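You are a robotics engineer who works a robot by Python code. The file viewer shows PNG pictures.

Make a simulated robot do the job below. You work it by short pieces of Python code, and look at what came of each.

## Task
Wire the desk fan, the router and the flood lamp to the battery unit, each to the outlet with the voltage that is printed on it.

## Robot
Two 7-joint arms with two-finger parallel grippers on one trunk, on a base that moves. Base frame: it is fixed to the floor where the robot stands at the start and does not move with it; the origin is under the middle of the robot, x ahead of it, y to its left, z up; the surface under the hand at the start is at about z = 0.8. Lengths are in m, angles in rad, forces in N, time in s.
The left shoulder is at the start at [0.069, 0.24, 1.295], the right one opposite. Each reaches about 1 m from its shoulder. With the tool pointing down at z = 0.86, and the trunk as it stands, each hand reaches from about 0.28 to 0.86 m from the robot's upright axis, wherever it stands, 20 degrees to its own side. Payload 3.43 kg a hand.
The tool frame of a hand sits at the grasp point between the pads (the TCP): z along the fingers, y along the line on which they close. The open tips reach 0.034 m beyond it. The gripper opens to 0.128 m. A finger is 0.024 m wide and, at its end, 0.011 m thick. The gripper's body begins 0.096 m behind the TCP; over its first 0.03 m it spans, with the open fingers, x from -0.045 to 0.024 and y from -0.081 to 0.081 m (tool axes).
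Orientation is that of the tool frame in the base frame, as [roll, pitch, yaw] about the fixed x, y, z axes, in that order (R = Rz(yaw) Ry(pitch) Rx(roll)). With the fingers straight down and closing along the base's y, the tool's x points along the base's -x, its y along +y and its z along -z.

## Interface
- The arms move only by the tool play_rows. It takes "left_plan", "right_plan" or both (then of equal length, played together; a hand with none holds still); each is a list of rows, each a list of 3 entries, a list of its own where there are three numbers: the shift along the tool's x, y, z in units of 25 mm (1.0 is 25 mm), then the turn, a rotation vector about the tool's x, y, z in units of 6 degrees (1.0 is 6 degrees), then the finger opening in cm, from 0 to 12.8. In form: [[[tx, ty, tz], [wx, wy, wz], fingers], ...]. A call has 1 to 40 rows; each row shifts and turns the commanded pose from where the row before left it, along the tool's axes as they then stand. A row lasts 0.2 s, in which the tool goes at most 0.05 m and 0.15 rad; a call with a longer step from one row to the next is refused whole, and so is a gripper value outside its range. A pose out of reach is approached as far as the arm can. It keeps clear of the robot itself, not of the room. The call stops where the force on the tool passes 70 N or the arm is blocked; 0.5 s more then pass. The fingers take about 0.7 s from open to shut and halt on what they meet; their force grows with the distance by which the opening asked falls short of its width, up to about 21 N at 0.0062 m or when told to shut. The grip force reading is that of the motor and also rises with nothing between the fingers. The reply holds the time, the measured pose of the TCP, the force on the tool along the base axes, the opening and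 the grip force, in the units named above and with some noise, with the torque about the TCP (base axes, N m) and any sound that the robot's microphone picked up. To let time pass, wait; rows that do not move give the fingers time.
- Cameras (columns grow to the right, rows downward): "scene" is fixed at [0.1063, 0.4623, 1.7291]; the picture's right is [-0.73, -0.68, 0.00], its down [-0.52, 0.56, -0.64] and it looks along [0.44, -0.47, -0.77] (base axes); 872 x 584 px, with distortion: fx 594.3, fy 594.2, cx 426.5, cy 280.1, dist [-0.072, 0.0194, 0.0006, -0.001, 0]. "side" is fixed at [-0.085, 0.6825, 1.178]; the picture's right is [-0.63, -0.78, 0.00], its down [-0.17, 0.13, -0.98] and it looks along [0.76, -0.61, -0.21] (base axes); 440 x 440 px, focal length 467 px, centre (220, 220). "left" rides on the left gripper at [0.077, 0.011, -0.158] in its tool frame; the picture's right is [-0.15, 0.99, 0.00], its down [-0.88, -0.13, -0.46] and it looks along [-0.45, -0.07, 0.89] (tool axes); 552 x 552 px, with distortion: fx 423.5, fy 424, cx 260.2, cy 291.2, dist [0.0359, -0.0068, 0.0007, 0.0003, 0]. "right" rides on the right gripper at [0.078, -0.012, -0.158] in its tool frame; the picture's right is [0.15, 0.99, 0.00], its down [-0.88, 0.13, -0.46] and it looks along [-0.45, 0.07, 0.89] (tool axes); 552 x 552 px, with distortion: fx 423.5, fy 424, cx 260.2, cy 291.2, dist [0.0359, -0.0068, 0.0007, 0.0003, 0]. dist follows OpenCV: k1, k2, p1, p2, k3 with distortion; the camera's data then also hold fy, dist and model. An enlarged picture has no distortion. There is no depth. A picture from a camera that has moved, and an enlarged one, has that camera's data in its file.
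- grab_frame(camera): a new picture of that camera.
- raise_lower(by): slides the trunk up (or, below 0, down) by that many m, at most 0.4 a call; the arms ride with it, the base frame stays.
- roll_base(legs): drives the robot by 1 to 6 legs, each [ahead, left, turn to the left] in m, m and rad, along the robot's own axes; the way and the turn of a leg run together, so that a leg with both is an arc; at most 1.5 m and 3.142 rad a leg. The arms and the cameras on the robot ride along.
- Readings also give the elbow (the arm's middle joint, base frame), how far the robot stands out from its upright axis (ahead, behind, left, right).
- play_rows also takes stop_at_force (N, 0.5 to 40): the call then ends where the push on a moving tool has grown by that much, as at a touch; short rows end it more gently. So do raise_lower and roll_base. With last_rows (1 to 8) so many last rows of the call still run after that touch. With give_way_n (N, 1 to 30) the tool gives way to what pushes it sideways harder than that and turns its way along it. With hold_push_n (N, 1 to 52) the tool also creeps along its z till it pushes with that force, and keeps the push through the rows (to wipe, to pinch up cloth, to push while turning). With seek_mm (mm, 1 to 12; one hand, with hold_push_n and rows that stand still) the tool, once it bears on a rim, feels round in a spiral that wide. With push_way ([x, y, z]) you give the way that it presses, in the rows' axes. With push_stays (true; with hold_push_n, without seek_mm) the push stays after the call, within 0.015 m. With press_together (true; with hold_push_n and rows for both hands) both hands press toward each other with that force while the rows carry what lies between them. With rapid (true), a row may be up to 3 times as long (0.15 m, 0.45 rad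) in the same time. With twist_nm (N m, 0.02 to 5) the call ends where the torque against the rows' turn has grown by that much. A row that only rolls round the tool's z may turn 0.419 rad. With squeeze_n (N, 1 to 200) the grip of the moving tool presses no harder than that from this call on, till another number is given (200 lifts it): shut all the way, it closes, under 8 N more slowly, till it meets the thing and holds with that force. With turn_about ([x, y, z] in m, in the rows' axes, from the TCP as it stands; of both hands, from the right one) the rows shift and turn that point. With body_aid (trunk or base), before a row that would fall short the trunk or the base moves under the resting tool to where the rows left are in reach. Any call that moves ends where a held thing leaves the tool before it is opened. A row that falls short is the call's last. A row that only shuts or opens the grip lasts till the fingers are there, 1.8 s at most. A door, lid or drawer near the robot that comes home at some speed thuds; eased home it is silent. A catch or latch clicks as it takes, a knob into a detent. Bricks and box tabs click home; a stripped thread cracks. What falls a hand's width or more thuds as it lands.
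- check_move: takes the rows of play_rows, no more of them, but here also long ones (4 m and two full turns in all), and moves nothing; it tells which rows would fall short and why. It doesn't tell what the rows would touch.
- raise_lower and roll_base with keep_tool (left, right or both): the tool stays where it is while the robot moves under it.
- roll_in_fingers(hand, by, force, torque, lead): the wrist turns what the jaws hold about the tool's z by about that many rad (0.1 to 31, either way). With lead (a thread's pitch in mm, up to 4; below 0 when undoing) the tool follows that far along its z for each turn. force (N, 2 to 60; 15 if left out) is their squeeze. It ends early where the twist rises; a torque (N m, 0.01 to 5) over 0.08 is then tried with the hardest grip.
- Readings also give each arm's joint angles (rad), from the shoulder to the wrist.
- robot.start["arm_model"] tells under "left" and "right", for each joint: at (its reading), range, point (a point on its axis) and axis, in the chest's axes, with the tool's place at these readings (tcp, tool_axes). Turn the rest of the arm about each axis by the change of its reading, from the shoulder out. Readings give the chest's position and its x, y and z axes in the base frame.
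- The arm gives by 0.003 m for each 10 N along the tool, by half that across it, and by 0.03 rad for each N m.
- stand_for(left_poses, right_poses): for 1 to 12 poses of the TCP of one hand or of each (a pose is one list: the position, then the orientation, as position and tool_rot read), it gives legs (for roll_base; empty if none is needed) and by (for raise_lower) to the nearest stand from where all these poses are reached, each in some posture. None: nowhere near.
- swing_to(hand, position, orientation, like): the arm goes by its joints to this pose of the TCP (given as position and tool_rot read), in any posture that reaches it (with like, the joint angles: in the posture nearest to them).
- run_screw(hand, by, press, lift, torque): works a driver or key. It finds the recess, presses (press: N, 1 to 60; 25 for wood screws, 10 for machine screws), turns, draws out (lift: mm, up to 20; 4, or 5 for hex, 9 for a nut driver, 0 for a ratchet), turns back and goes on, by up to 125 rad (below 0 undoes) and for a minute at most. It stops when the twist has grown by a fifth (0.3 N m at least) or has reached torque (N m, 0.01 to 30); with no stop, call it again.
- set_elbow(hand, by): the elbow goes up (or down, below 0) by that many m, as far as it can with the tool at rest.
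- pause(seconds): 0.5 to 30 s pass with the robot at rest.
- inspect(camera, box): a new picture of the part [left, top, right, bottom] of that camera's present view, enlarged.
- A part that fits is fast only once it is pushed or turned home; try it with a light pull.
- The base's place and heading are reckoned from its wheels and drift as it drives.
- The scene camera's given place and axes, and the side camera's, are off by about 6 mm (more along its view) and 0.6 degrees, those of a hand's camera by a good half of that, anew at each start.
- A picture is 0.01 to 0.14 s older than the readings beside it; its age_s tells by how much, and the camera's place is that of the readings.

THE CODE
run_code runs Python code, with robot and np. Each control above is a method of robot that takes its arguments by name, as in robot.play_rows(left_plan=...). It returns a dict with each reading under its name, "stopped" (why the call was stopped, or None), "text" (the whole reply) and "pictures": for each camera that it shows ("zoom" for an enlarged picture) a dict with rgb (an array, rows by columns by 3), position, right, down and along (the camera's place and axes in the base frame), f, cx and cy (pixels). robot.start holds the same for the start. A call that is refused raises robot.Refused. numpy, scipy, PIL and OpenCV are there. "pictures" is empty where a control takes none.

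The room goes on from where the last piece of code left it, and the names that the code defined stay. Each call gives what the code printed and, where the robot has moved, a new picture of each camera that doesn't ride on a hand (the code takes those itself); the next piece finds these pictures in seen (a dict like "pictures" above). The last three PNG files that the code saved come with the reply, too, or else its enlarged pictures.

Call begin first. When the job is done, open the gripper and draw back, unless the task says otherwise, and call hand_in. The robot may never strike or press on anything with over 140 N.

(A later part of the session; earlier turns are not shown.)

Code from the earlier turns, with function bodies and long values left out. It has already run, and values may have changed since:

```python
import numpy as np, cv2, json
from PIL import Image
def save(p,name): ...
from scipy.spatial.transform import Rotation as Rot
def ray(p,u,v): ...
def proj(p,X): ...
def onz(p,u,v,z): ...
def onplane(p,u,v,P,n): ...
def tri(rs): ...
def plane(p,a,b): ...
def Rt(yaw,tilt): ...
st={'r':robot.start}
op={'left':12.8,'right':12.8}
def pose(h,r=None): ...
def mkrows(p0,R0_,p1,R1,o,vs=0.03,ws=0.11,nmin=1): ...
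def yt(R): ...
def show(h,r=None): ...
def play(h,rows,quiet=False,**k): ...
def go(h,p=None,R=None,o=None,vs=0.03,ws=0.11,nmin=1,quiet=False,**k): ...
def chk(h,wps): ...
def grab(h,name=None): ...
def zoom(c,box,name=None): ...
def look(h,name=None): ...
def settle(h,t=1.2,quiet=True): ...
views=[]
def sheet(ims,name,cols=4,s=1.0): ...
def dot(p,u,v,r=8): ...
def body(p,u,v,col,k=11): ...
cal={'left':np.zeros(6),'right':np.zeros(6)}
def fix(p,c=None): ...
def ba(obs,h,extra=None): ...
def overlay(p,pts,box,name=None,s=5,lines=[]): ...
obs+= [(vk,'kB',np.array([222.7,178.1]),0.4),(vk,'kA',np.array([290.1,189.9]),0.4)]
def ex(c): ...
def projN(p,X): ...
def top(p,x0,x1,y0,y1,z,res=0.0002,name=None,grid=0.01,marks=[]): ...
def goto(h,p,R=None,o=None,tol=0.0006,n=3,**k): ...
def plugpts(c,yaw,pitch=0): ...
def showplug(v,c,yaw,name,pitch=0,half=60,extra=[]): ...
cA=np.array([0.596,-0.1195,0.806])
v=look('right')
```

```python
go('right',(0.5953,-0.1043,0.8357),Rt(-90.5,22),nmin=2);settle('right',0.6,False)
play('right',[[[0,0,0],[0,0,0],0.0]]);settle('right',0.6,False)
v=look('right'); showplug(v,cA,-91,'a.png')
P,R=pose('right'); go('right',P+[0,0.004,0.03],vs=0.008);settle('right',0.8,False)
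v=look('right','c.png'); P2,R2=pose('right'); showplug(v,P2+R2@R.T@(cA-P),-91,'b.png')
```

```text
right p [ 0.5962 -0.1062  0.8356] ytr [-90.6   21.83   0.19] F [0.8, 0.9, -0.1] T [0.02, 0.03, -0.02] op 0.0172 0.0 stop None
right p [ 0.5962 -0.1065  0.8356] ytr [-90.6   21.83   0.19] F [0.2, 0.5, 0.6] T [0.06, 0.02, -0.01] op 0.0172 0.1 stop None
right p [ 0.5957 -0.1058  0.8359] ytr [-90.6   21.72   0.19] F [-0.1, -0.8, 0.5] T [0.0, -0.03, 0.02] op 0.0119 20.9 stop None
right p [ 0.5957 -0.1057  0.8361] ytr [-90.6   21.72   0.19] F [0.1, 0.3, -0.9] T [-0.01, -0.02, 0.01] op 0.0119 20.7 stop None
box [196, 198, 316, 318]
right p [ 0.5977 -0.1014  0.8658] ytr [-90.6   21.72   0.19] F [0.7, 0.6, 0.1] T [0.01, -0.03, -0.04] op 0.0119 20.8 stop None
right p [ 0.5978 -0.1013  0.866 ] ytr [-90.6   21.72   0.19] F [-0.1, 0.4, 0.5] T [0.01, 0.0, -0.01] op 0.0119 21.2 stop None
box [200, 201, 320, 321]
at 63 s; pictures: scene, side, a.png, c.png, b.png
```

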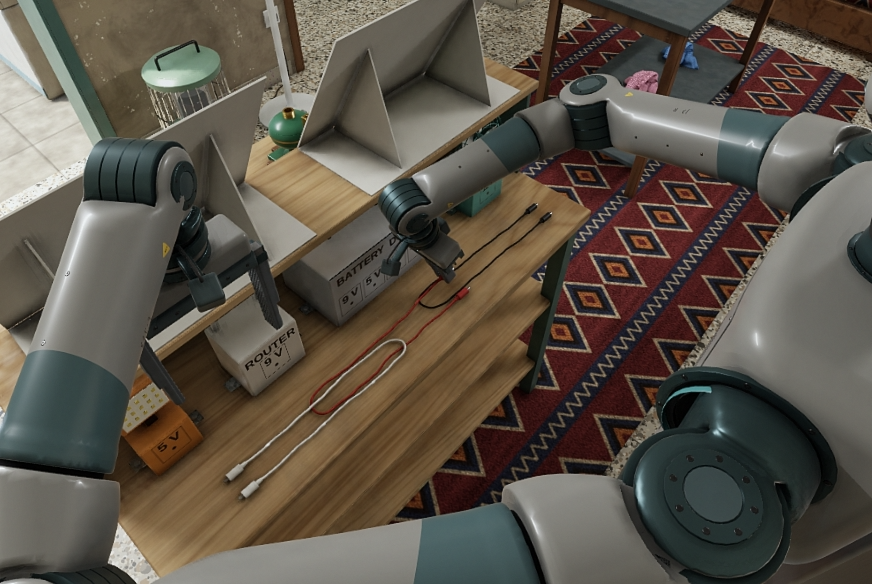

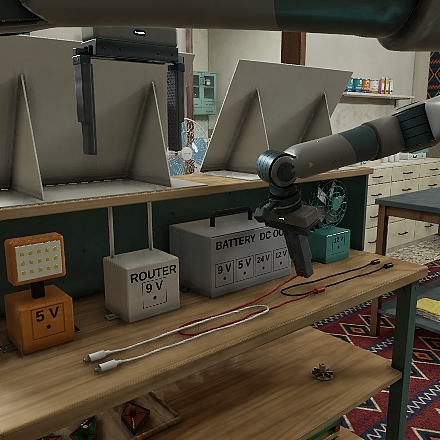

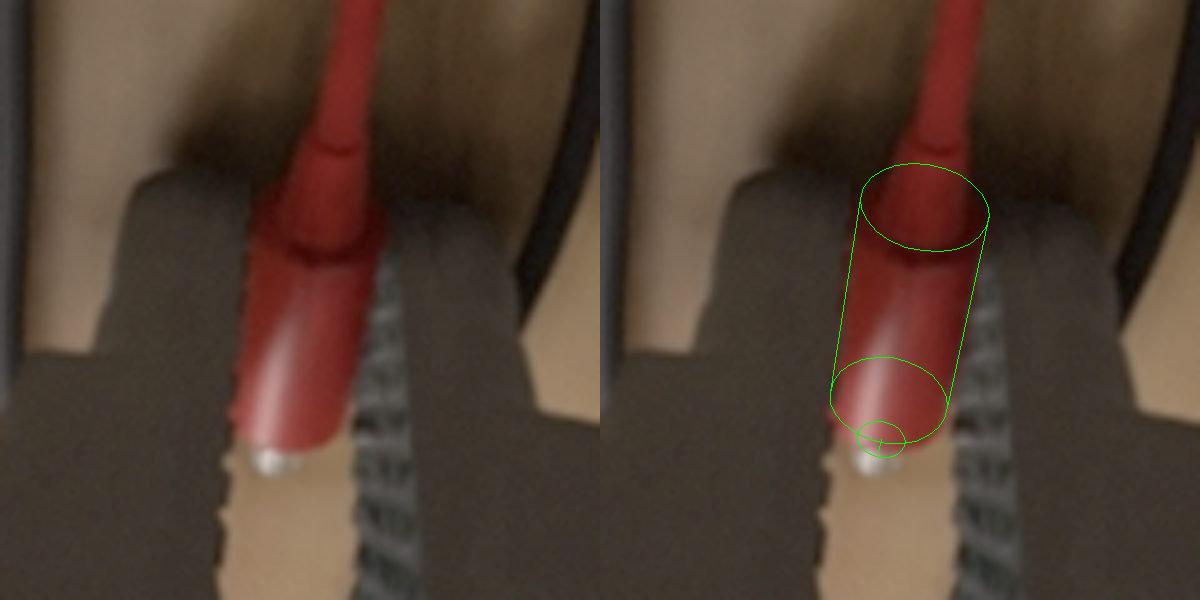

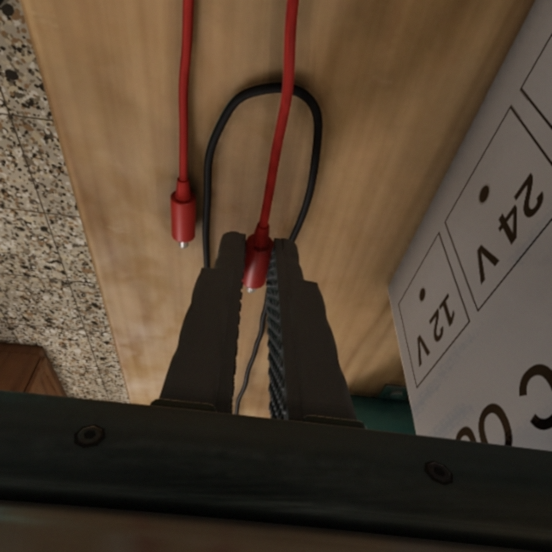

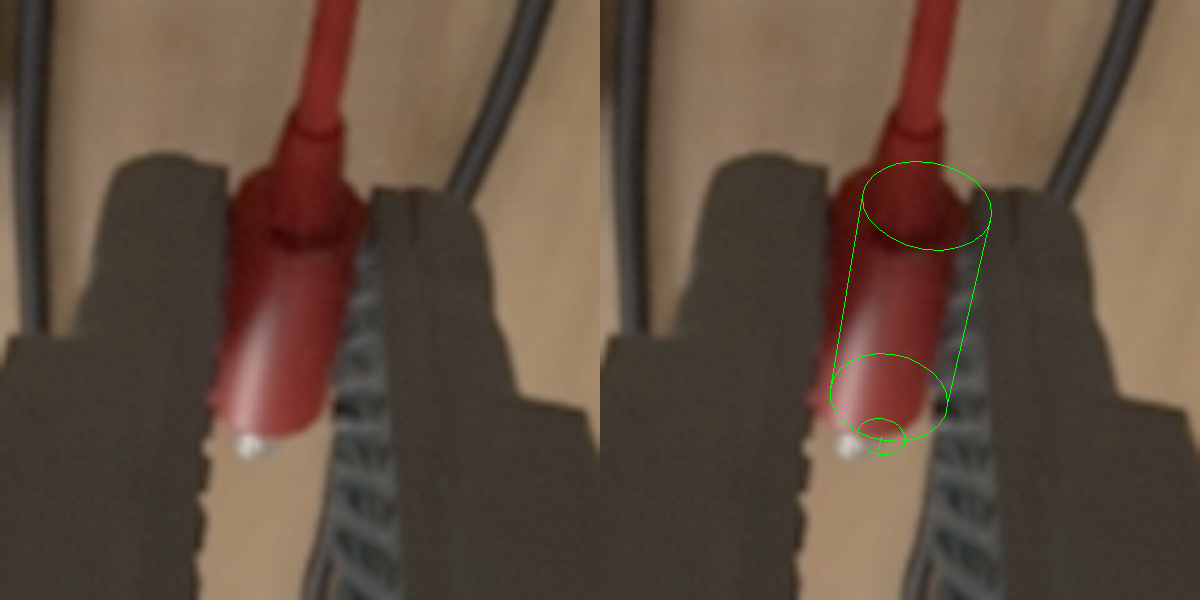

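```python
for v in views[-8:]:
    print(v['R'].T@(v['position']-v['tcp']),v['R'].T@v['along'],v['age_s'])
for i in range(4):
    settle('right',0.5,False); v=look('right'); print('   ',v['R'].T@(v['position']-v['tcp']),v['position'],st['r']['chest position'],st['r']['robot x, y, heading'])
```

```text
[ 0.0771 -0.0112 -0.1575] [-0.4514  0.0675  0.8898] 0.037
[ 0.0773 -0.0116 -0.1574] [-0.4517  0.0655  0.8898] 0.036
[ 0.0791 -0.0103 -0.1573] [-0.4504  0.0643  0.8905] 0.035
[ 0.0774 -0.0113 -0.1575] [-0.4502  0.0684  0.8903] 0.033
[ 0.0774 -0.011  -0.158 ] [-0.4518  0.0684  0.8895] 0.038
[ 0.0753 -0.0101 -0.1588] [-0.4513  0.0661  0.89  ] 0.034
[ 0.0762 -0.0104 -0.1582] [-0.4487  0.067   0.8912] 0.03
[ 0.077  -0.0121 -0.157 ] [-0.45    0.0651  0.8906] 0.029
right p [ 0.5977 -0.1013  0.8659] ytr [-90.6   21.72   0.19] F [-0.7, 0.2, 0.2] T [-0.01, 0.0, 0.04] op 0.0119 20.9 stop None
    [ 0.0769 -0.012  -0.157 ] [0.5867 0.0284 0.9833] [-0.004, -0.0001, 1.2959] [-0.0022, -0.0012, 0.001]
right p [ 0.5977 -0.1014  0.8659] ytr [-90.6   21.72   0.19] F [-0.4, 0.7, 0.8] T [0.0, -0.02, 0.0] op 0.0119 21.0 stop None
    [ 0.0771 -0.012  -0.157 ] [0.5867 0.0284 0.9832] [-0.004, -0.0001, 1.2959] [-0.0022, -0.0012, 0.001]
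right p [ 0.5978 -0.1014  0.8659] ytr [-90.6   21.72   0.19] F [-0.2, 0.1, 0.0] T [-0.02, -0.04, -0.03] op 0.0119 21.6 stop None
    [ 0.0771 -0.0121 -0.157 ] [0.5867 0.0284 0.9832] [-0.004, -0.0001, 1.2959] [-0.0022, -0.0012, 0.001]
right p [ 0.5978 -0.1014  0.8659] ytr [-90.6   21.72   0.19] F [-0.4, -0.9, -1.0] T [0.0, -0.01, 0.01] op 0.0119 21.0 stop None
    [ 0.0771 -0.0121 -0.157 ] [0.5867 0.0284 0.9832] [-0.004, -0.0001, 1.2959] [-0.0022, -0.0012, 0.001]
at 65 s; pictures: scene, side
```

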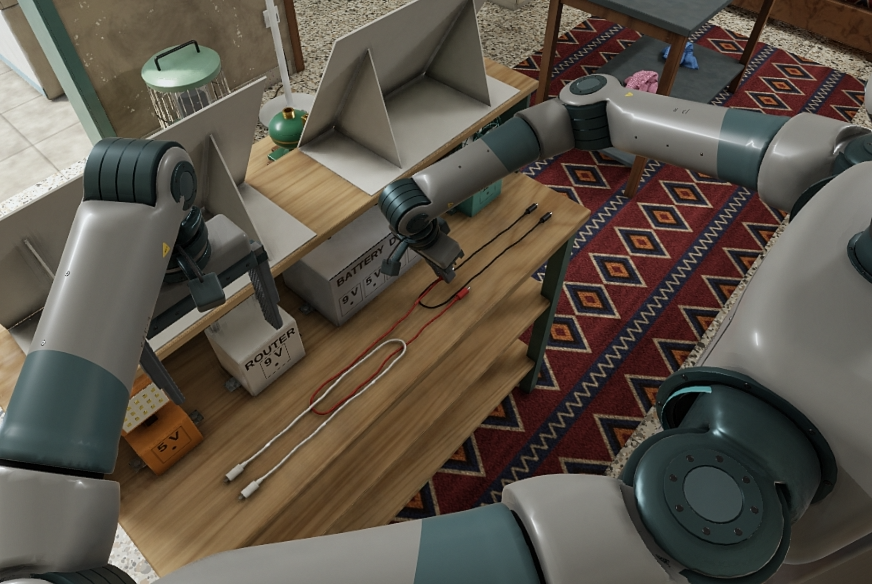

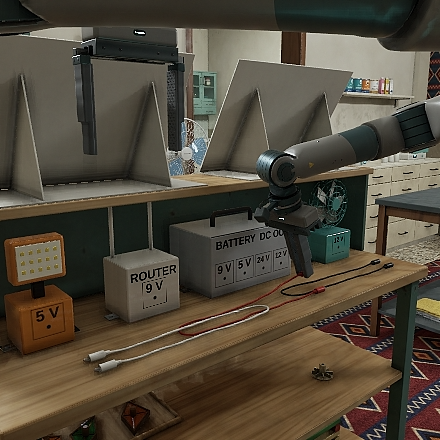

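```python
def Cm(p): 
    return Rot.from_matrix(np.column_stack([p['right'],p['down'],p['along']])).as_matrix()
allv=views[:12]+views[-8:-3]
MR={'right':Rot.from_matrix(np.array([v['R'].T@Cm(v) for v in allv])).mean().as_matrix()}
print(MR['right'].T, np.mean([v['R'].T@(v['position']-v['tcp']) for v in allv],0))
MP={'right':np.array([0.0775,-0.0115,-0.1577]),'left':np.array([0.0775,0.0115,-0.1577])}
M=MR['right']; Fy=np.diag([1,-1,1.]); MR['left']=Fy@M@np.diag([-1,1,1.]); print(MR['left'].T)
rpose=pose
def campose(p,h):
    R=Cm(p)@MR[h].T; return p['position']-R@MP[h],R
def pose(h,r=None):
    if r is not None: return rpose(h,r)
    return campose(robot.grab_frame(camera=h)['pictures'][h],h)
def look(h,name=None):
    p=robot.grab_frame(camera=h)['pictures'][h]; p['tcp'],p['R']=campose(p,h); p['h']=h
    if name: save(p,name)
    views.append(p); return p
def show(h,r=None):
    r=r or st['r'];p,R=pose(h)
    print(h,'p',p,'ytr',yt(R),'rd',np.round((np.array(r[h+'_position'])-p)*1000,1),'F',r[h+'_ft_force'],'T',r[h+'_ft_torque'],'op',r[h+'_opening'],r[h+'_grasp_force'],'stop',r['stopped'])
for v in views: v['tcp'],v['R']=campose(v,v['h'])
cal['right'],W=ba(obs,'right',ex)
for v in views[-9:-4]: print(v['tcp'],yt(v['R']))
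show('right');show('left')
chk('right',[((0.59,-0.03,0.89),Rt(-70,22)),((0.605,0.08,0.89),Rt(0,22)),((0.62,0.17,0.87),Rt(0,22)),((0.62,0.17,0.836),Rt(0,22)),((0.655,0.236,0.868),Rt(0,22))])
```

```text
[[ 0.1467  0.9892  0.0001]
 [-0.8805  0.1307 -0.4556]
 [-0.4507  0.0667  0.8902]] [ 0.0772 -0.0116 -0.1575]
[[-0.1467  0.9892 -0.0001]
 [-0.8805 -0.1307 -0.4556]
 [-0.4507 -0.0667  0.8902]]
cal [ 1.1387 -1.2576  2.1396] [0.4002 0.026  0.3555] rms 0.45695705824110144
sd [0.5175 0.7029 0.6464 2.0505 1.6991 1.4754 1.0425 0.4378 0.7062]
[[-0.2  0.1  0.3  0.5 -0.  -0.3 -0.2 -0.5 -0.3 -0.1  0.   0.1 -0.  -0.1  0.2 -0.2 -0.2 -0.2  0.9  0.4 -0.3 -0.5  0.  -0.  -0.   0.1  0.8 -0.4 -0.3
   0.4  0.1  0.4  0.2 -0.2 -0.4]
 [-0.5 -0.2 -0.6 -0.4 -0.7 -0.1  0.3  0.3  0.4  0.7  0.3 -0.1 -0.1  1.  -1.2  0.5 -1.2 -0.8  0.4 -0.6  0.4  0.6  0.2  0.  -0.1  0.5  0.4  0.   0.4
  -0.2 -0.9 -0.2  0.   0.7  0.9]]
12 [ 0.68   -0.1203  0.8363] [ 0.6809 -0.1219  0.84  ]
24 [ 0.68   -0.0605  0.8363] [ 0.6803 -0.0615  0.8402]
5 [ 0.6793 -0.0003  0.8366] [ 0.6791 -0.0015  0.8406]
9 [0.6791 0.0599 0.8361] [0.6785 0.059  0.8396]
fan [ 0.684  -0.3507  0.8366] [ 0.684  -0.3516  0.8405]
kA [ 0.6011 -0.4074  0.8026] [ 0.6008 -0.4084  0.8073]
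kB [ 0.5609 -0.4052  0.8029] [ 0.5604 -0.4063  0.8073]
rA [ 0.5951 -0.119   0.8056] [ 0.5954 -0.1206  0.8095]
rB [ 0.5552 -0.1185  0.8055] [ 0.5553 -0.1203  0.8093]
[ 0.5922 -0.1051  0.8746] [-90.51  21.98  -0.2 ]
[ 0.5956 -0.1052  0.8535] [-90.58  22.42   0.05]
[ 0.5969 -0.104   0.8373] [-90.58  22.44   0.01]
[ 0.5969 -0.1065  0.8368] [-90.58  21.59   0.19]
[ 0.5969 -0.102   0.8654] [-90.57  21.68   0.01]
right p [ 0.5969 -0.102   0.8653] ytr [-90.57  21.68   0.01] rd [0.9 0.6 0.6] F [-0.4, -0.9, -1.0] T [0.0, -0.01, 0.01] op 0.0119 21.0 stop None
left p [0.5343 0.3461 1.1722] ytr [ 0.1   0.13 -0.03] rd [ 1.6  2.1 -2.1] F [-0.4, -0.2, -0.5] T [0.0, 0.01, 0.02] op 0.128 0.1 stop None
7 every row is in reach
at 65 s; pictures: scene, side
```

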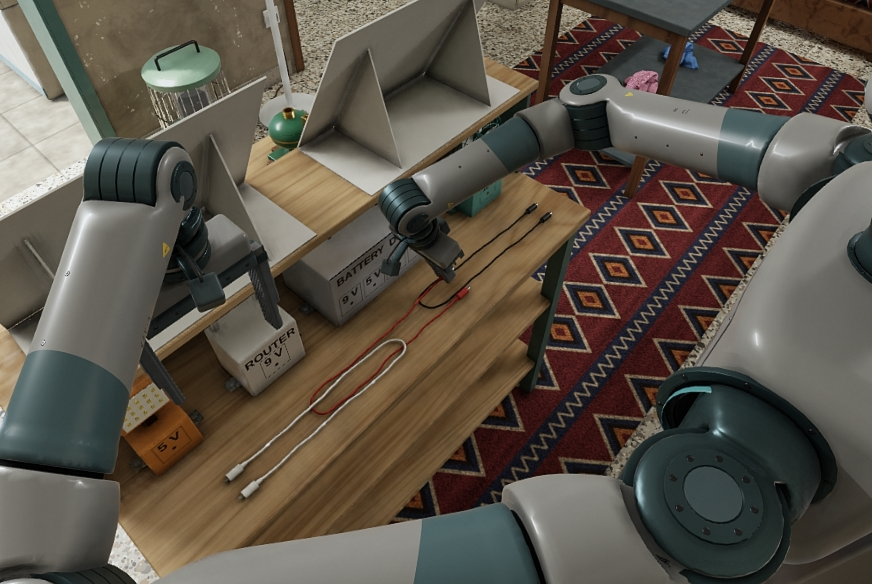

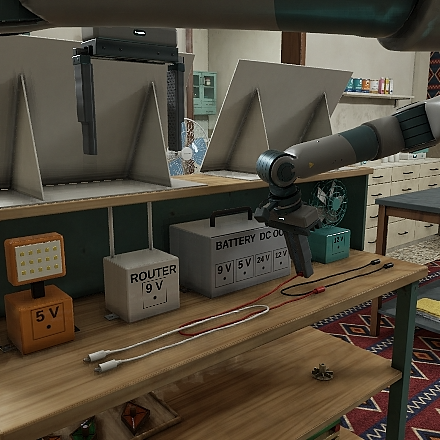

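```python
go('left',(0.50,0.47,1.19),Rt(0,0))
go('right',(0.60,-0.07,0.89),Rt(-75,22),vs=0.015,ws=0.08)
go('right',(0.615,0.03,0.89),Rt(-10,22),vs=0.015,ws=0.08)
v=look('right','a.png')
go('right',(0.62,0.17,0.875),Rt(0,22),vs=0.015,ws=0.08);settle('right',1,False)
v=look('right','b.png'); zoom('scene',[230,250,490,450],'c.png');
```

```text
left p [0.5032 0.4699 1.1901] ytr [ 0.1   0.15 -0.  ] rd [ 0.2  0.9 -1.4] F [-0.1, -0.1, -0.3] T [0.01, 0.0, 0.0] op 0.128 0.0 stop None
right p [ 0.6004 -0.0696  0.8899] ytr [-75.07  22.01   0.11] rd [ 0.8 -0.6  0.5] F [-0.6, 0.3, 0.1] T [-0.01, -0.01, 0.0] op 0.0119 20.9 stop None
right p [0.6141 0.0306 0.892 ] ytr [-9.98 21.83 -0.02] rd [ 0.5 -1.4  0.2] F [0.4, 0.1, -0.5] T [0.0, 0.0, 0.0] op 0.0119 21.2 stop None
right p [0.6195 0.168  0.8731] ytr [ 0.17 22.35 -0.13] rd [1.6 1.4 1.3] F [-0.2, 1.1, -0.5] T [0.0, 0.02, 0.03] op 0.0119 21.4 stop None
right p [0.6198 0.1679 0.8743] ytr [ 0.17 22.27 -0.03] rd [0.4 1.2 0.2] F [0.1, 0.2, 0.7] T [0.01, 0.0, 0.0] op 0.0119 20.5 stop None
at 76 s; pictures: scene, side, a.png, b.png, c.png
```

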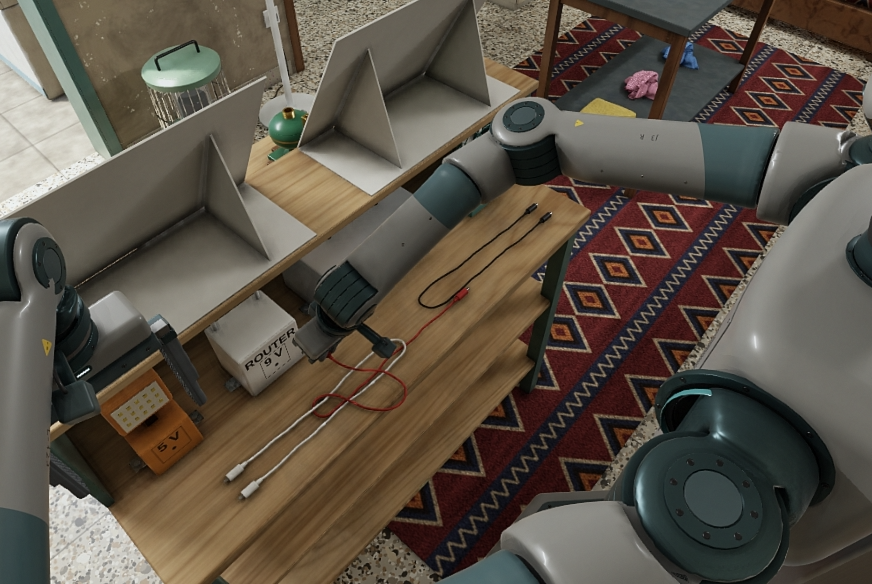

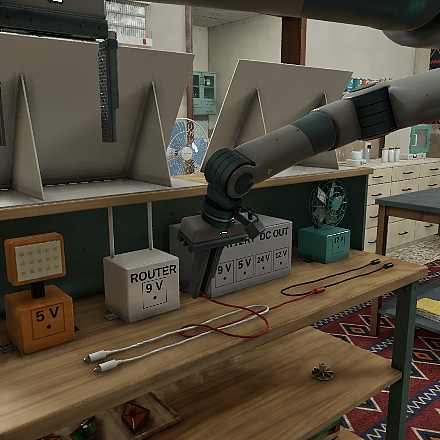

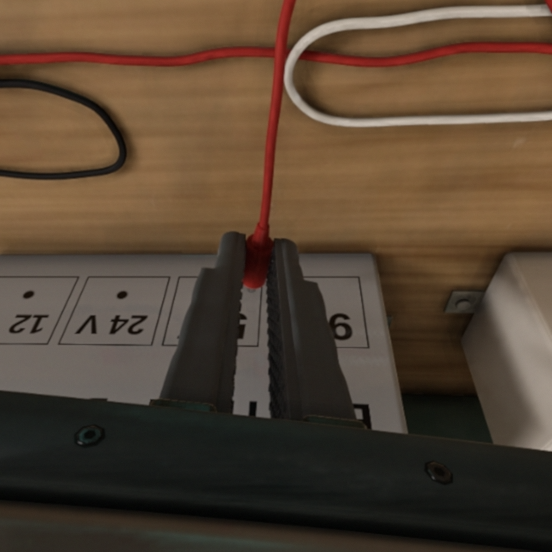

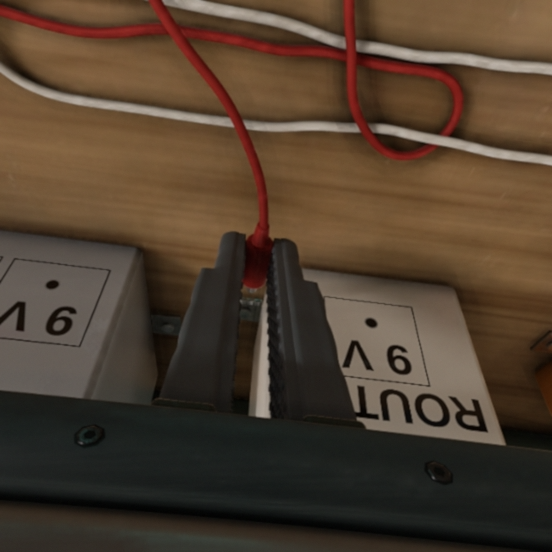

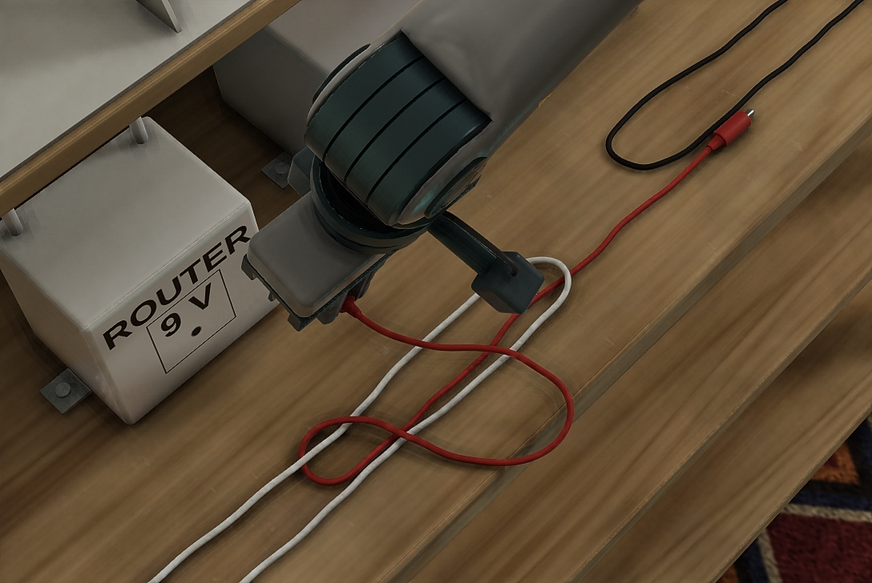

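```python
v=views[-1]; d=dot(v,371,323); W['router']=onz(fix(v),*d,0.8364); print(d,W['router'])
obs.append((v,'router',d,1.0))
vg=[x for x in views if abs(x['tcp'][2]-0.8368)<0.0003][-1]
ball=onz(fix(vg),249.3,288.3,0.8055); print('ball',ball, 'tool',vg['R'].T@(ball-vg['tcp']))
ballT=vg['R'].T@(ball-vg['tcp']); axT=vg['R'].T@np.array([0,-1,0.]); axT[1]=0; axT/=np.linalg.norm(axT); print(axT)
goto('right',(0.625,0.21,0.868),Rt(0.5,21.6))
v=look('right','a.png'); zoom('side',[130,230,250,330],'b.png');
print(st['r']['right_elbow'],st['r']['right_joint angles'])
```

```text
[370.7558 322.4356] [0.677  0.2399 0.8364]
ball [ 0.595  -0.1394  0.8055] tool [-0.019  -0.0016  0.0412]
[-0.9298  0.      0.368 ]
right p [0.6255 0.211  0.8679] ytr [ 0.53 21.75 -0.29] rd [-0.3  0.5  0.5] F [-0.5, -0.1, 0.2] T [-0.02, 0.03, 0.03] op 0.0119 21.2 stop None
[0.4602, -0.1005, 1.1911] [1.337, -0.253, -1.862, 1.122, -2.079, 1.236, -1.602]
at 83 s; pictures: scene, side, a.png, b.png
```

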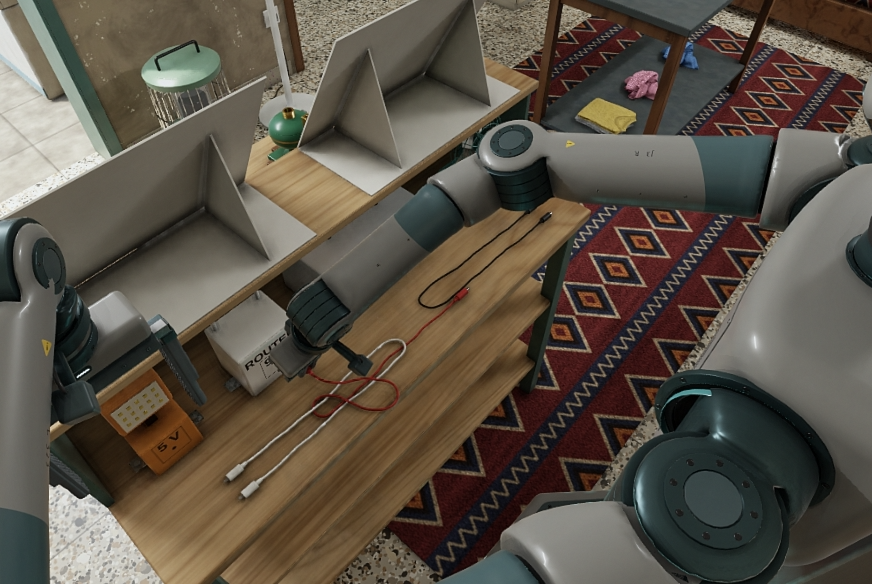

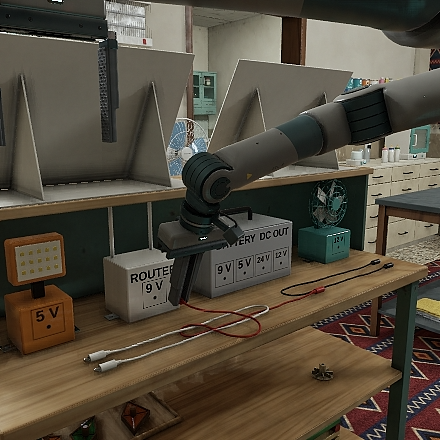

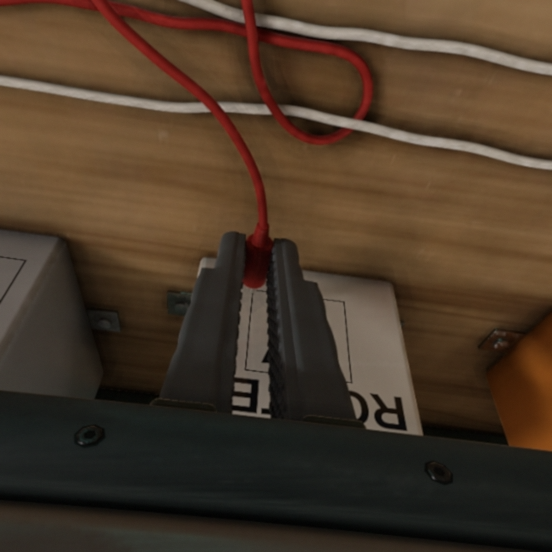

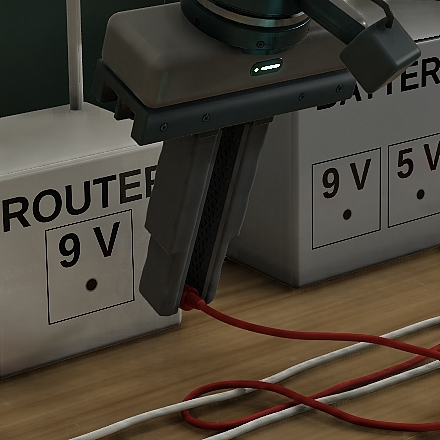

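```python
ballT=vg['R'].T@(onz(fix(vg),250.0,288.3,0.8055)-vg['tcp'])
def aimview(h,sock,name,ballT,axT,half=50):
    v=look(h);q=fix(v);B=v['tcp']+v['R']@ballT;a_=v['R']@axT
    hit=B+a_*(sock[0]-B[0])/a_[0]
    m=proj(q,B);box=(m[0]-half,m[1]-half,m[0]+half,m[1]+half)
    i1=overlay(v,[],box,s=6);i2=overlay(v,[(proj(q,B),(0,255,0)),(proj(q,hit),(255,255,0)),(proj(q,sock),(0,255,255))],box,s=6)
    Image.fromarray(np.hstack([i1,i2])).save(name);print('ball',B,'axis',a_,'hit-sock mm',(hit-sock)*1000,'px ball',proj(q,B),'sock',proj(q,sock),'box',int(box[0]),int(box[1]));return v
Rr=Rt(0.5,21.6)
goto('right',W['router']-[0.016,0,0]-Rr@ballT,Rr,tol=0.0004,vs=0.01)
v=aimview('right',W['router'],'a.png',ballT,axT); zoom('side',[110,240,210,330],'b.png'); zoom('scene',[230,320,350,410],'c.png');
```

```text
right p [0.6294 0.2401 0.8666] ytr [ 0.22 21.5  -0.09] rd [-0.3  0.8  1.8] F [-0.1, 0.1, -0.2] T [-0.01, -0.03, 0.02] op 0.0119 21.1 stop None
ball [0.6621 0.2389 0.8352] axis [ 1.      0.0039 -0.0015] hit-sock mm [ 0.     -0.9078 -1.2162] px ball [250.0194 288.31  ] sock [248.3701 308.4332] box 200 238
at 89 s; pictures: scene, side, a.png, b.png, c.png
```

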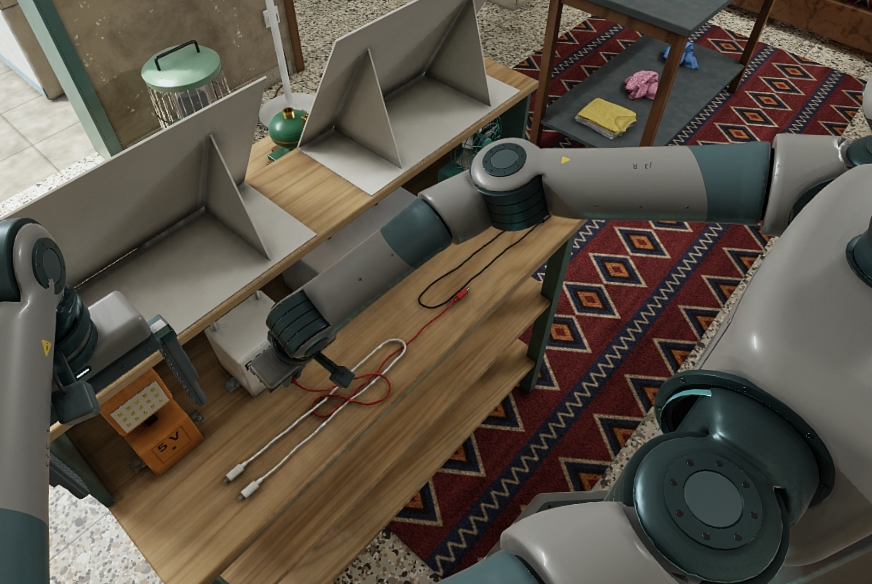

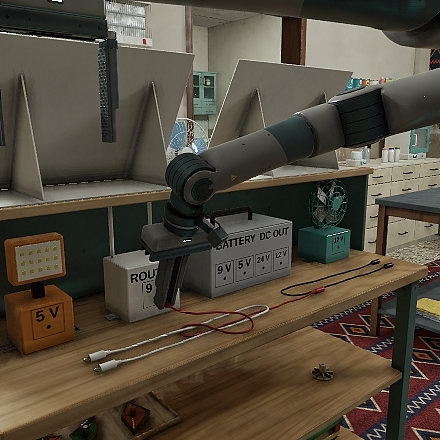

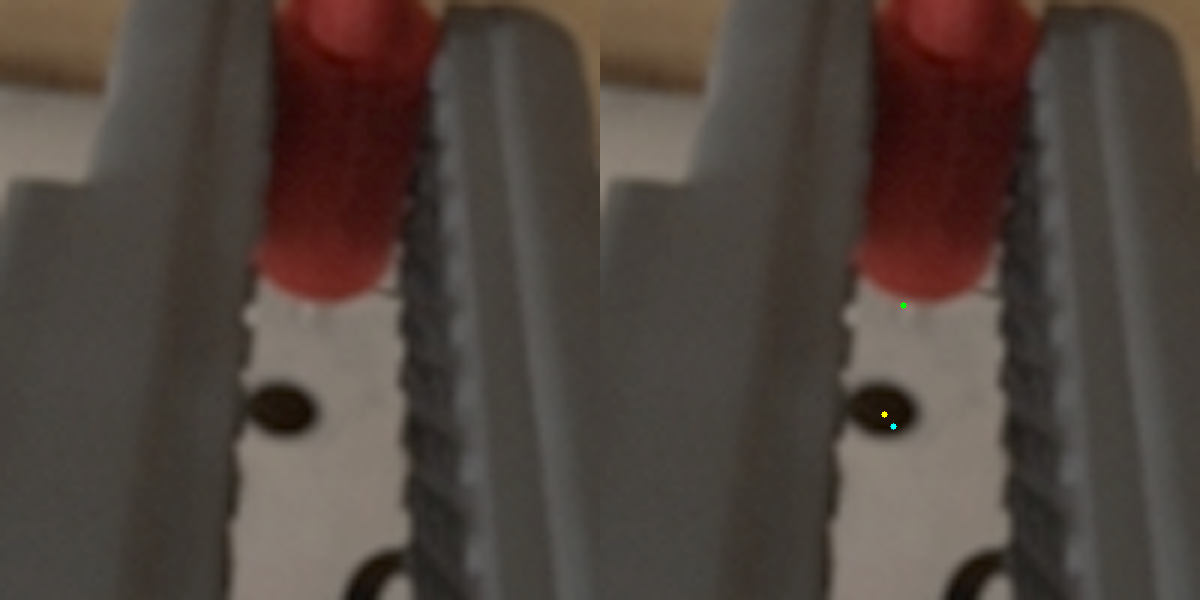

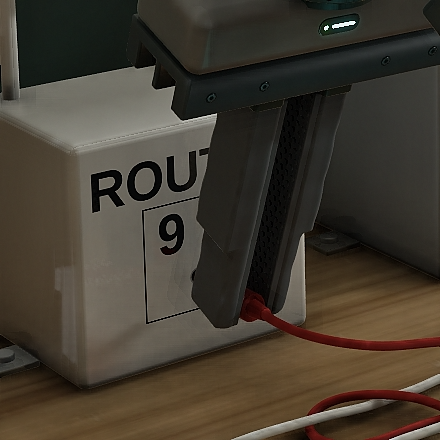

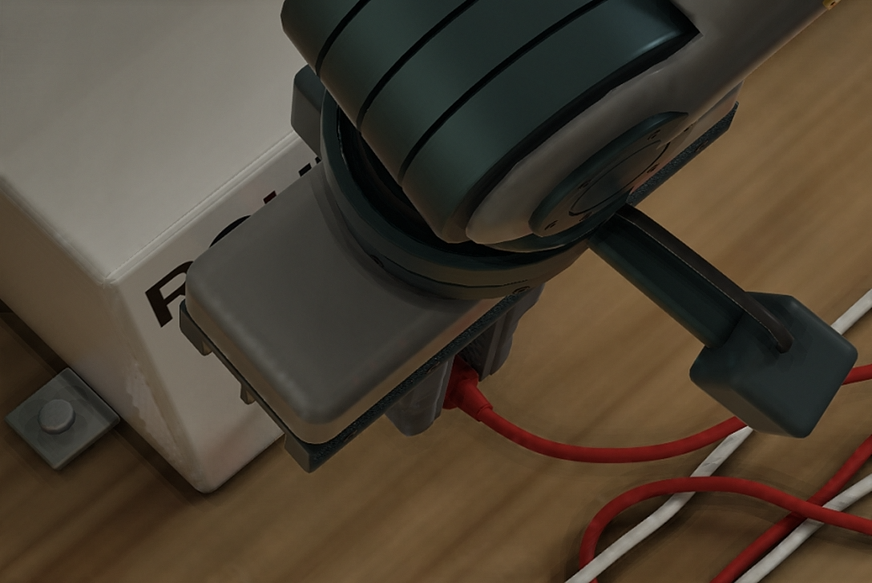

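```python
d=dot(v,246.7,305.7,r=7); print(d)
obs.append((v,'router',np.array([246.8,305.7]),1.0))
print(tri([ray(fix(o[0]),*o[2]) for o in obs if o[1]=='router']), onz(fix(v),246.8,305.7,0.8364))
ballT=vg['R'].T@(onz(fix(vg),251.2,288.3,0.8055)-vg['tcp'])
W['router']=onz(fix(v),246.8,305.7,0.8364)
goto('right',W['router']-[0.008,0,0]-Rr@ballT,Rr,tol=0.0004,vs=0.003,stop_at_force=4)
v=aimview('right',W['router'],'a.png',ballT,axT)
```

```text
[244.3938 305.732 ]
(array([0.6738, 0.2387, 0.8382]), [0.0006455271965306081, 0.0006455271965306619]) [0.6749 0.2388 0.8364]
right p [0.6347 0.2394 0.867 ] ytr [ 0.71 21.52  0.03] rd [-0.2 -0.5  1.8] F [0.1, -0.5, 0.6] T [0.01, 0.02, 0.02] op 0.0119 21.6 stop None
ball [0.6674 0.2391 0.8357] axis [ 0.9999  0.0124 -0.0013] hit-sock mm [ 0.      0.4206 -0.7453] px ball [251.2184 288.2968] sock [248.6658 298.7448] box 201 238
at 96 s; pictures: scene, side, a.png
```

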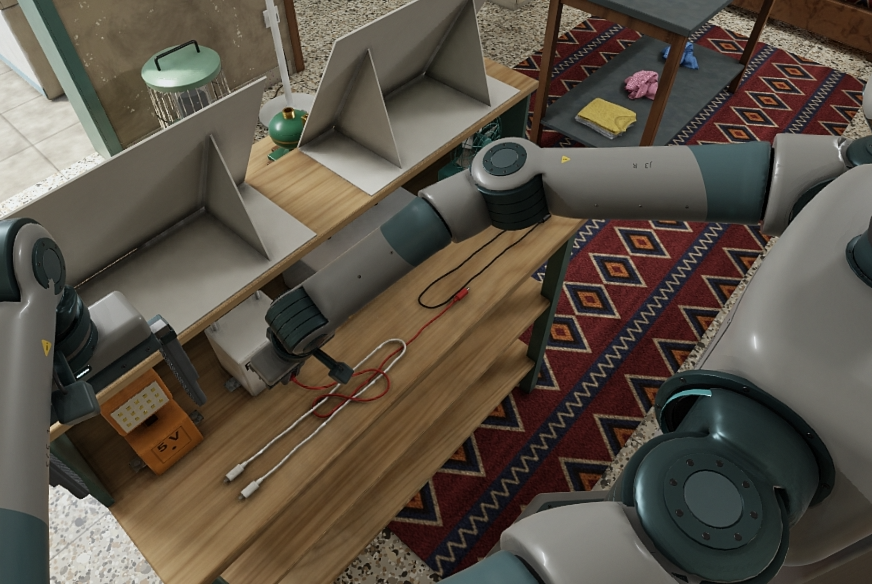

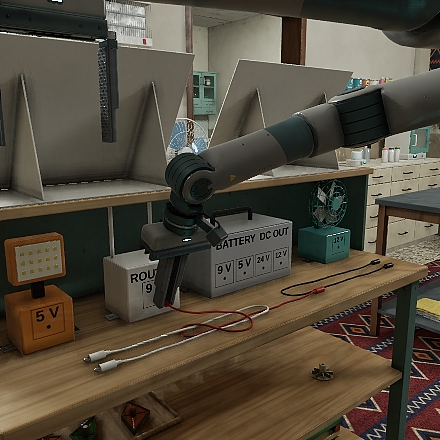

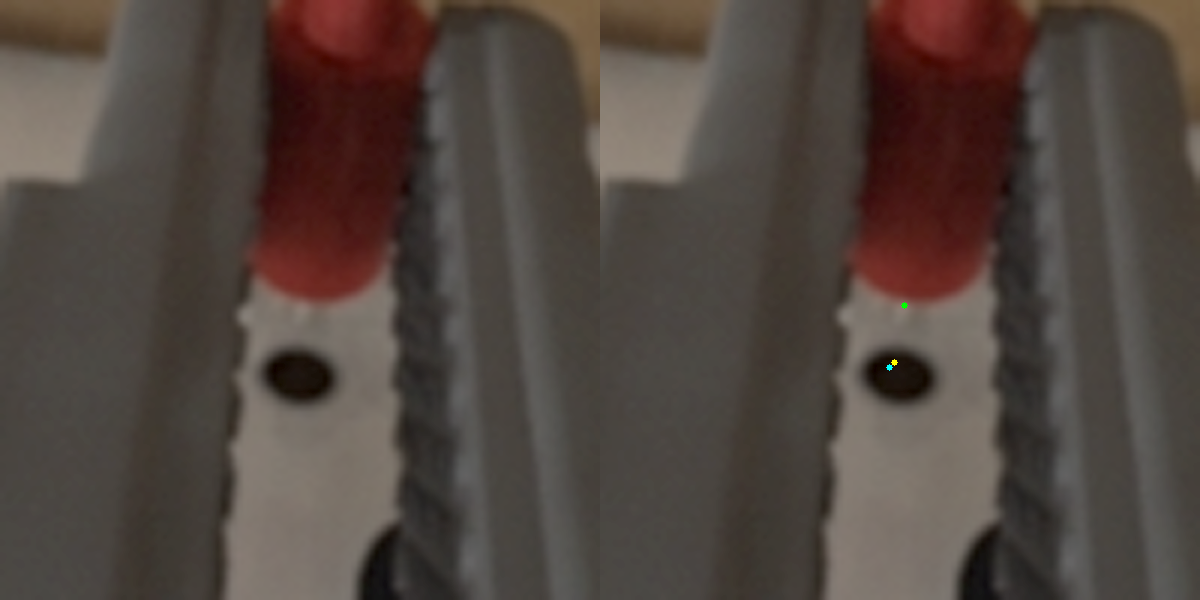

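```python
def rel(h,d,step=0.001,o=None,**k):
    P,R=pose(h); d=np.array(d,float); n=max(1,int(np.ceil(np.linalg.norm(d)/step-1e-9)))
    return play(h,[[list(map(float,R.T@d/n/0.025)),[0,0,0],op[h] if o is None else o]]*n,**k)
rel('right',[0,0.0004,0.0008])
for i in range(6):
    r=rel('right',[0.0025,0,0],step=0.0009,stop_at_force=7)
    if r['stopped']: print(r['text'][:200]); break
print([l for l in r['text'].split('\n') if 'sound' in l or 'hear' in l], r.keys())
v=aimview('right',W['router'],'a.png',ballT,axT)
```

```text
right p [0.6347 0.2394 0.867 ] ytr [ 0.71 21.52  0.03] rd [-0.1 -0.5  1.8] F [0.4, -0.1, 0.6] T [0.04, -0.05, 0.04] op 0.0119 21.0 stop None
right p [0.6376 0.2394 0.8685] ytr [ 0.73 21.61 -0.04] rd [-0.1  1.2  0.7] F [0.3, -0.2, -0.7] T [0.0, 0.02, 0.02] op 0.0119 20.9 stop None
right p [0.6405 0.2409 0.8688] ytr [ 0.73 21.58  0.09] rd [-0.8  0.7  0.7] F [1.0, 0.1, 0.5] T [-0.01, 0.01, -0.02] op 0.0119 21.1 stop None
right p [0.6431 0.2386 0.8695] ytr [ 0.52 21.48 -0.08] rd [-1.   2.2  0.5] F [-1.3, -2.4, 0.3] T [-0.02, 0.01, -0.02] op 0.0119 21.3 stop None
right p [0.6428 0.2394 0.8685] ytr [ 0.7  21.34 -0.05] rd [0.2 0.9 1.1] F [-3.6, -1.0, 1.7] T [-0.01, 0.09, -0.04] op 0.0119 20.5 stop None
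right p [0.6455 0.2391 0.8699] ytr [ 0.58 21.36 -0.05] rd [-0.3  1.1  0.4] F [-5.7, -3.1, 2.7] T [-0.15, 0.08, -0.09] op 0.0119 21.5 stop None
right p [0.6462 0.2401 0.8696] ytr [ 0.6  21.09 -0.07] rd [-1.2  0.2  0.6] F [-7.9, -4.1, 3.8] T [-0.1, 0.13, -0.16] op 0.0119 20.7 stop None
[] dict_keys(['stopped', 'text', 'time_s', 'left_position', 'left_tool_rot', 'left_ft_force', 'left_ft_torque', 'left_opening', 'left_grasp_force', 'left_joint angles', 'left_elbow', 'right_position', 'right_tool_rot', 'right_ft_force', 'right_ft_torque', 'right_opening', 'right_grasp_force', 'right_joint angles', 'right_elbow', "right joints allow a turn about the tool's z of", 'trunk travel left (down, up)', 'robot x, y, heading', 'stands out', 'chest position', 'chest axes', 'pictures'])
ball [0.6787 0.2397 0.838 ] axis [ 0.9999  0.0104 -0.0088] hit-sock mm [0.     0.8871 1.6691] px ball [251.2231 288.2864] sock [250.5647 280.8726] box 201 238
at 102 s; pictures: scene, side, a.png
```

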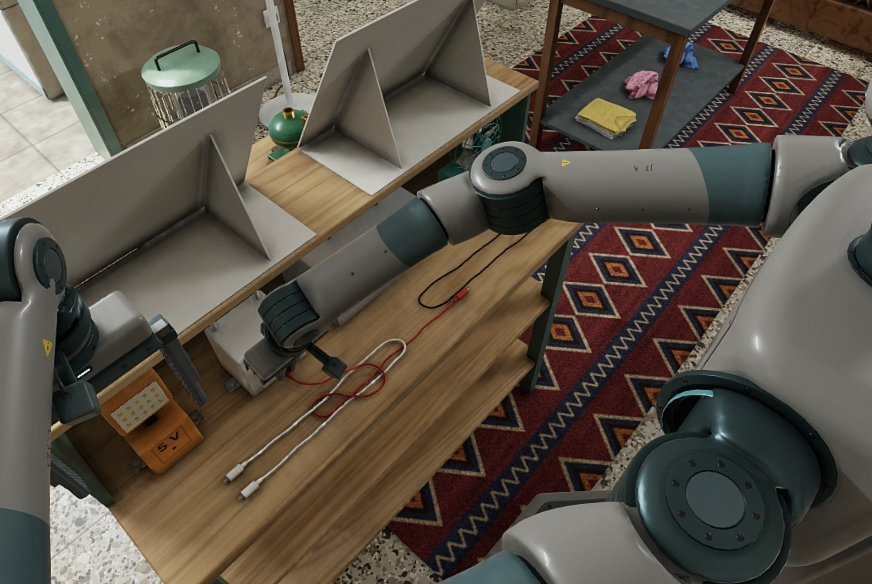

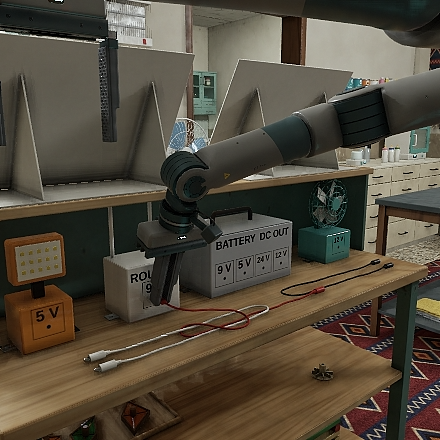

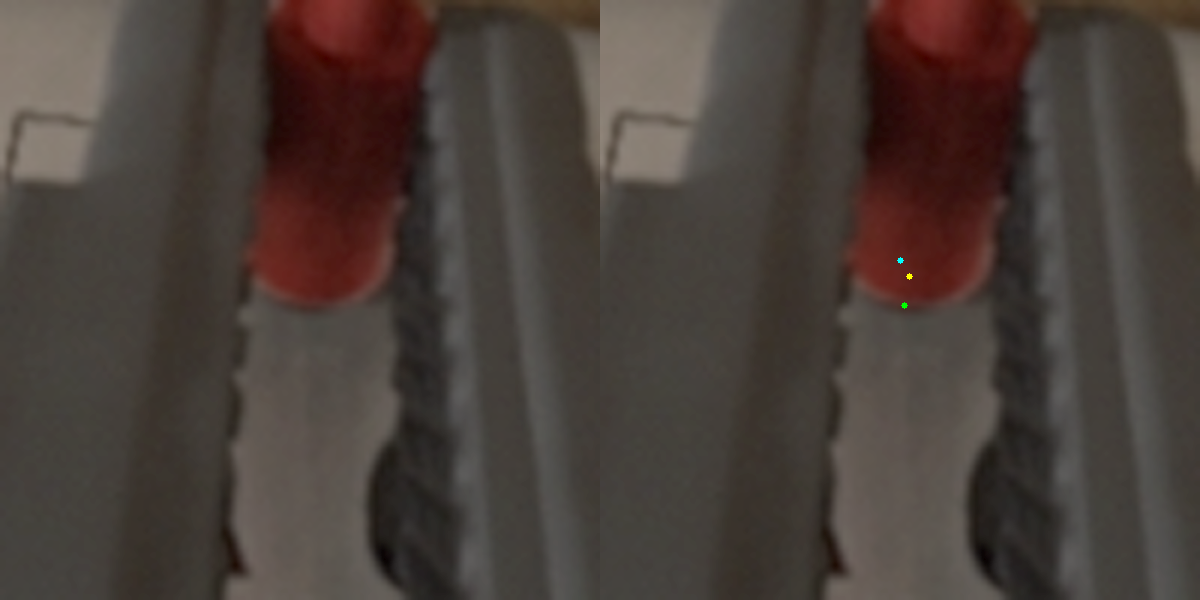

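```python
def extra(r):
    ks=('time_s','left_','right_','left j','right j','trunk','robot x','stands','chest')
    t=[l for l in r['text'].split('\n') if not l.startswith(ks)]
    if t: print('   >>',t)
r=rel('right',[0,-0.0009,0.0007],step=0.0006);extra(r)
settle('right',0.5,False)
for i in range(4):
    r=rel('right',[0.0015,0,0],step=0.0005);extra(r)
    if r['right_ft_force'][0]<-14: break
settle('right',0.5,False);extra(st['r'])
v=aimview('right',W['router'],'a.png',ballT,axT);zoom('side',[120,260,200,330],'b.png');
```

```text
right p [0.6463 0.24   0.8696] ytr [ 0.67 21.1  -0.02] rd [-1.2  0.2  0.6] F [-7.5, -2.8, 2.1] T [-0.07, 0.14, -0.07] op 0.0119 21.3 stop None
right p [0.646  0.2403 0.8698] ytr [ 0.63 21.02 -0.08] rd [-0.8 -0.1  0.5] F [-8.0, -1.6, 0.9] T [-0.07, 0.22, -0.09] op 0.0119 21.1 stop None
right p [0.6465 0.2388 0.8697] ytr [ 0.7  20.71  0.02] rd [-0.1  1.7  1.2] F [-10.5, -1.8, 0.5] T [-0.05, 0.28, -0.01] op 0.0119 20.7 stop None
right p [0.6485 0.2391 0.8698] ytr [ 0.72 20.96  0.07] rd [ 0.6  0.1 -0.2] F [-8.9, -1.6, 2.3] T [-0.06, 0.18, 0.01] op 0.0119 20.8 stop None
right p [0.6515 0.2413 0.8699] ytr [ 0.71 21.13  0.06] rd [-1.2 -1.1  0.3] F [-8.1, -2.5, 0.1] T [-0.08, 0.22, -0.04] op 0.0119 21.3 stop None
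   >> ['heard: snap']
right p [0.6511 0.2404 0.8696] ytr [ 0.78 20.82  0.01] rd [-0.4 -0.2  0.6] F [-11.3, -3.0, 0.5] T [-0.06, 0.26, -0.07] op 0.0119 21.0 stop None
right p [0.6512 0.2404 0.8696] ytr [ 0.78 20.8   0.02] rd [-0.5 -0.2  0.6] F [-11.7, -2.4, 0.6] T [-0.08, 0.3, -0.03] op 0.0119 20.7 stop None
ball [0.6834 0.2402 0.8378] axis [ 0.9998  0.0137 -0.0139] hit-sock mm [0.     1.2649 1.5461] px ball [251.2123 288.2774] sock [250.8878 274.5411] box 201 238
at 107 s; pictures: scene, side, a.png, b.png
```

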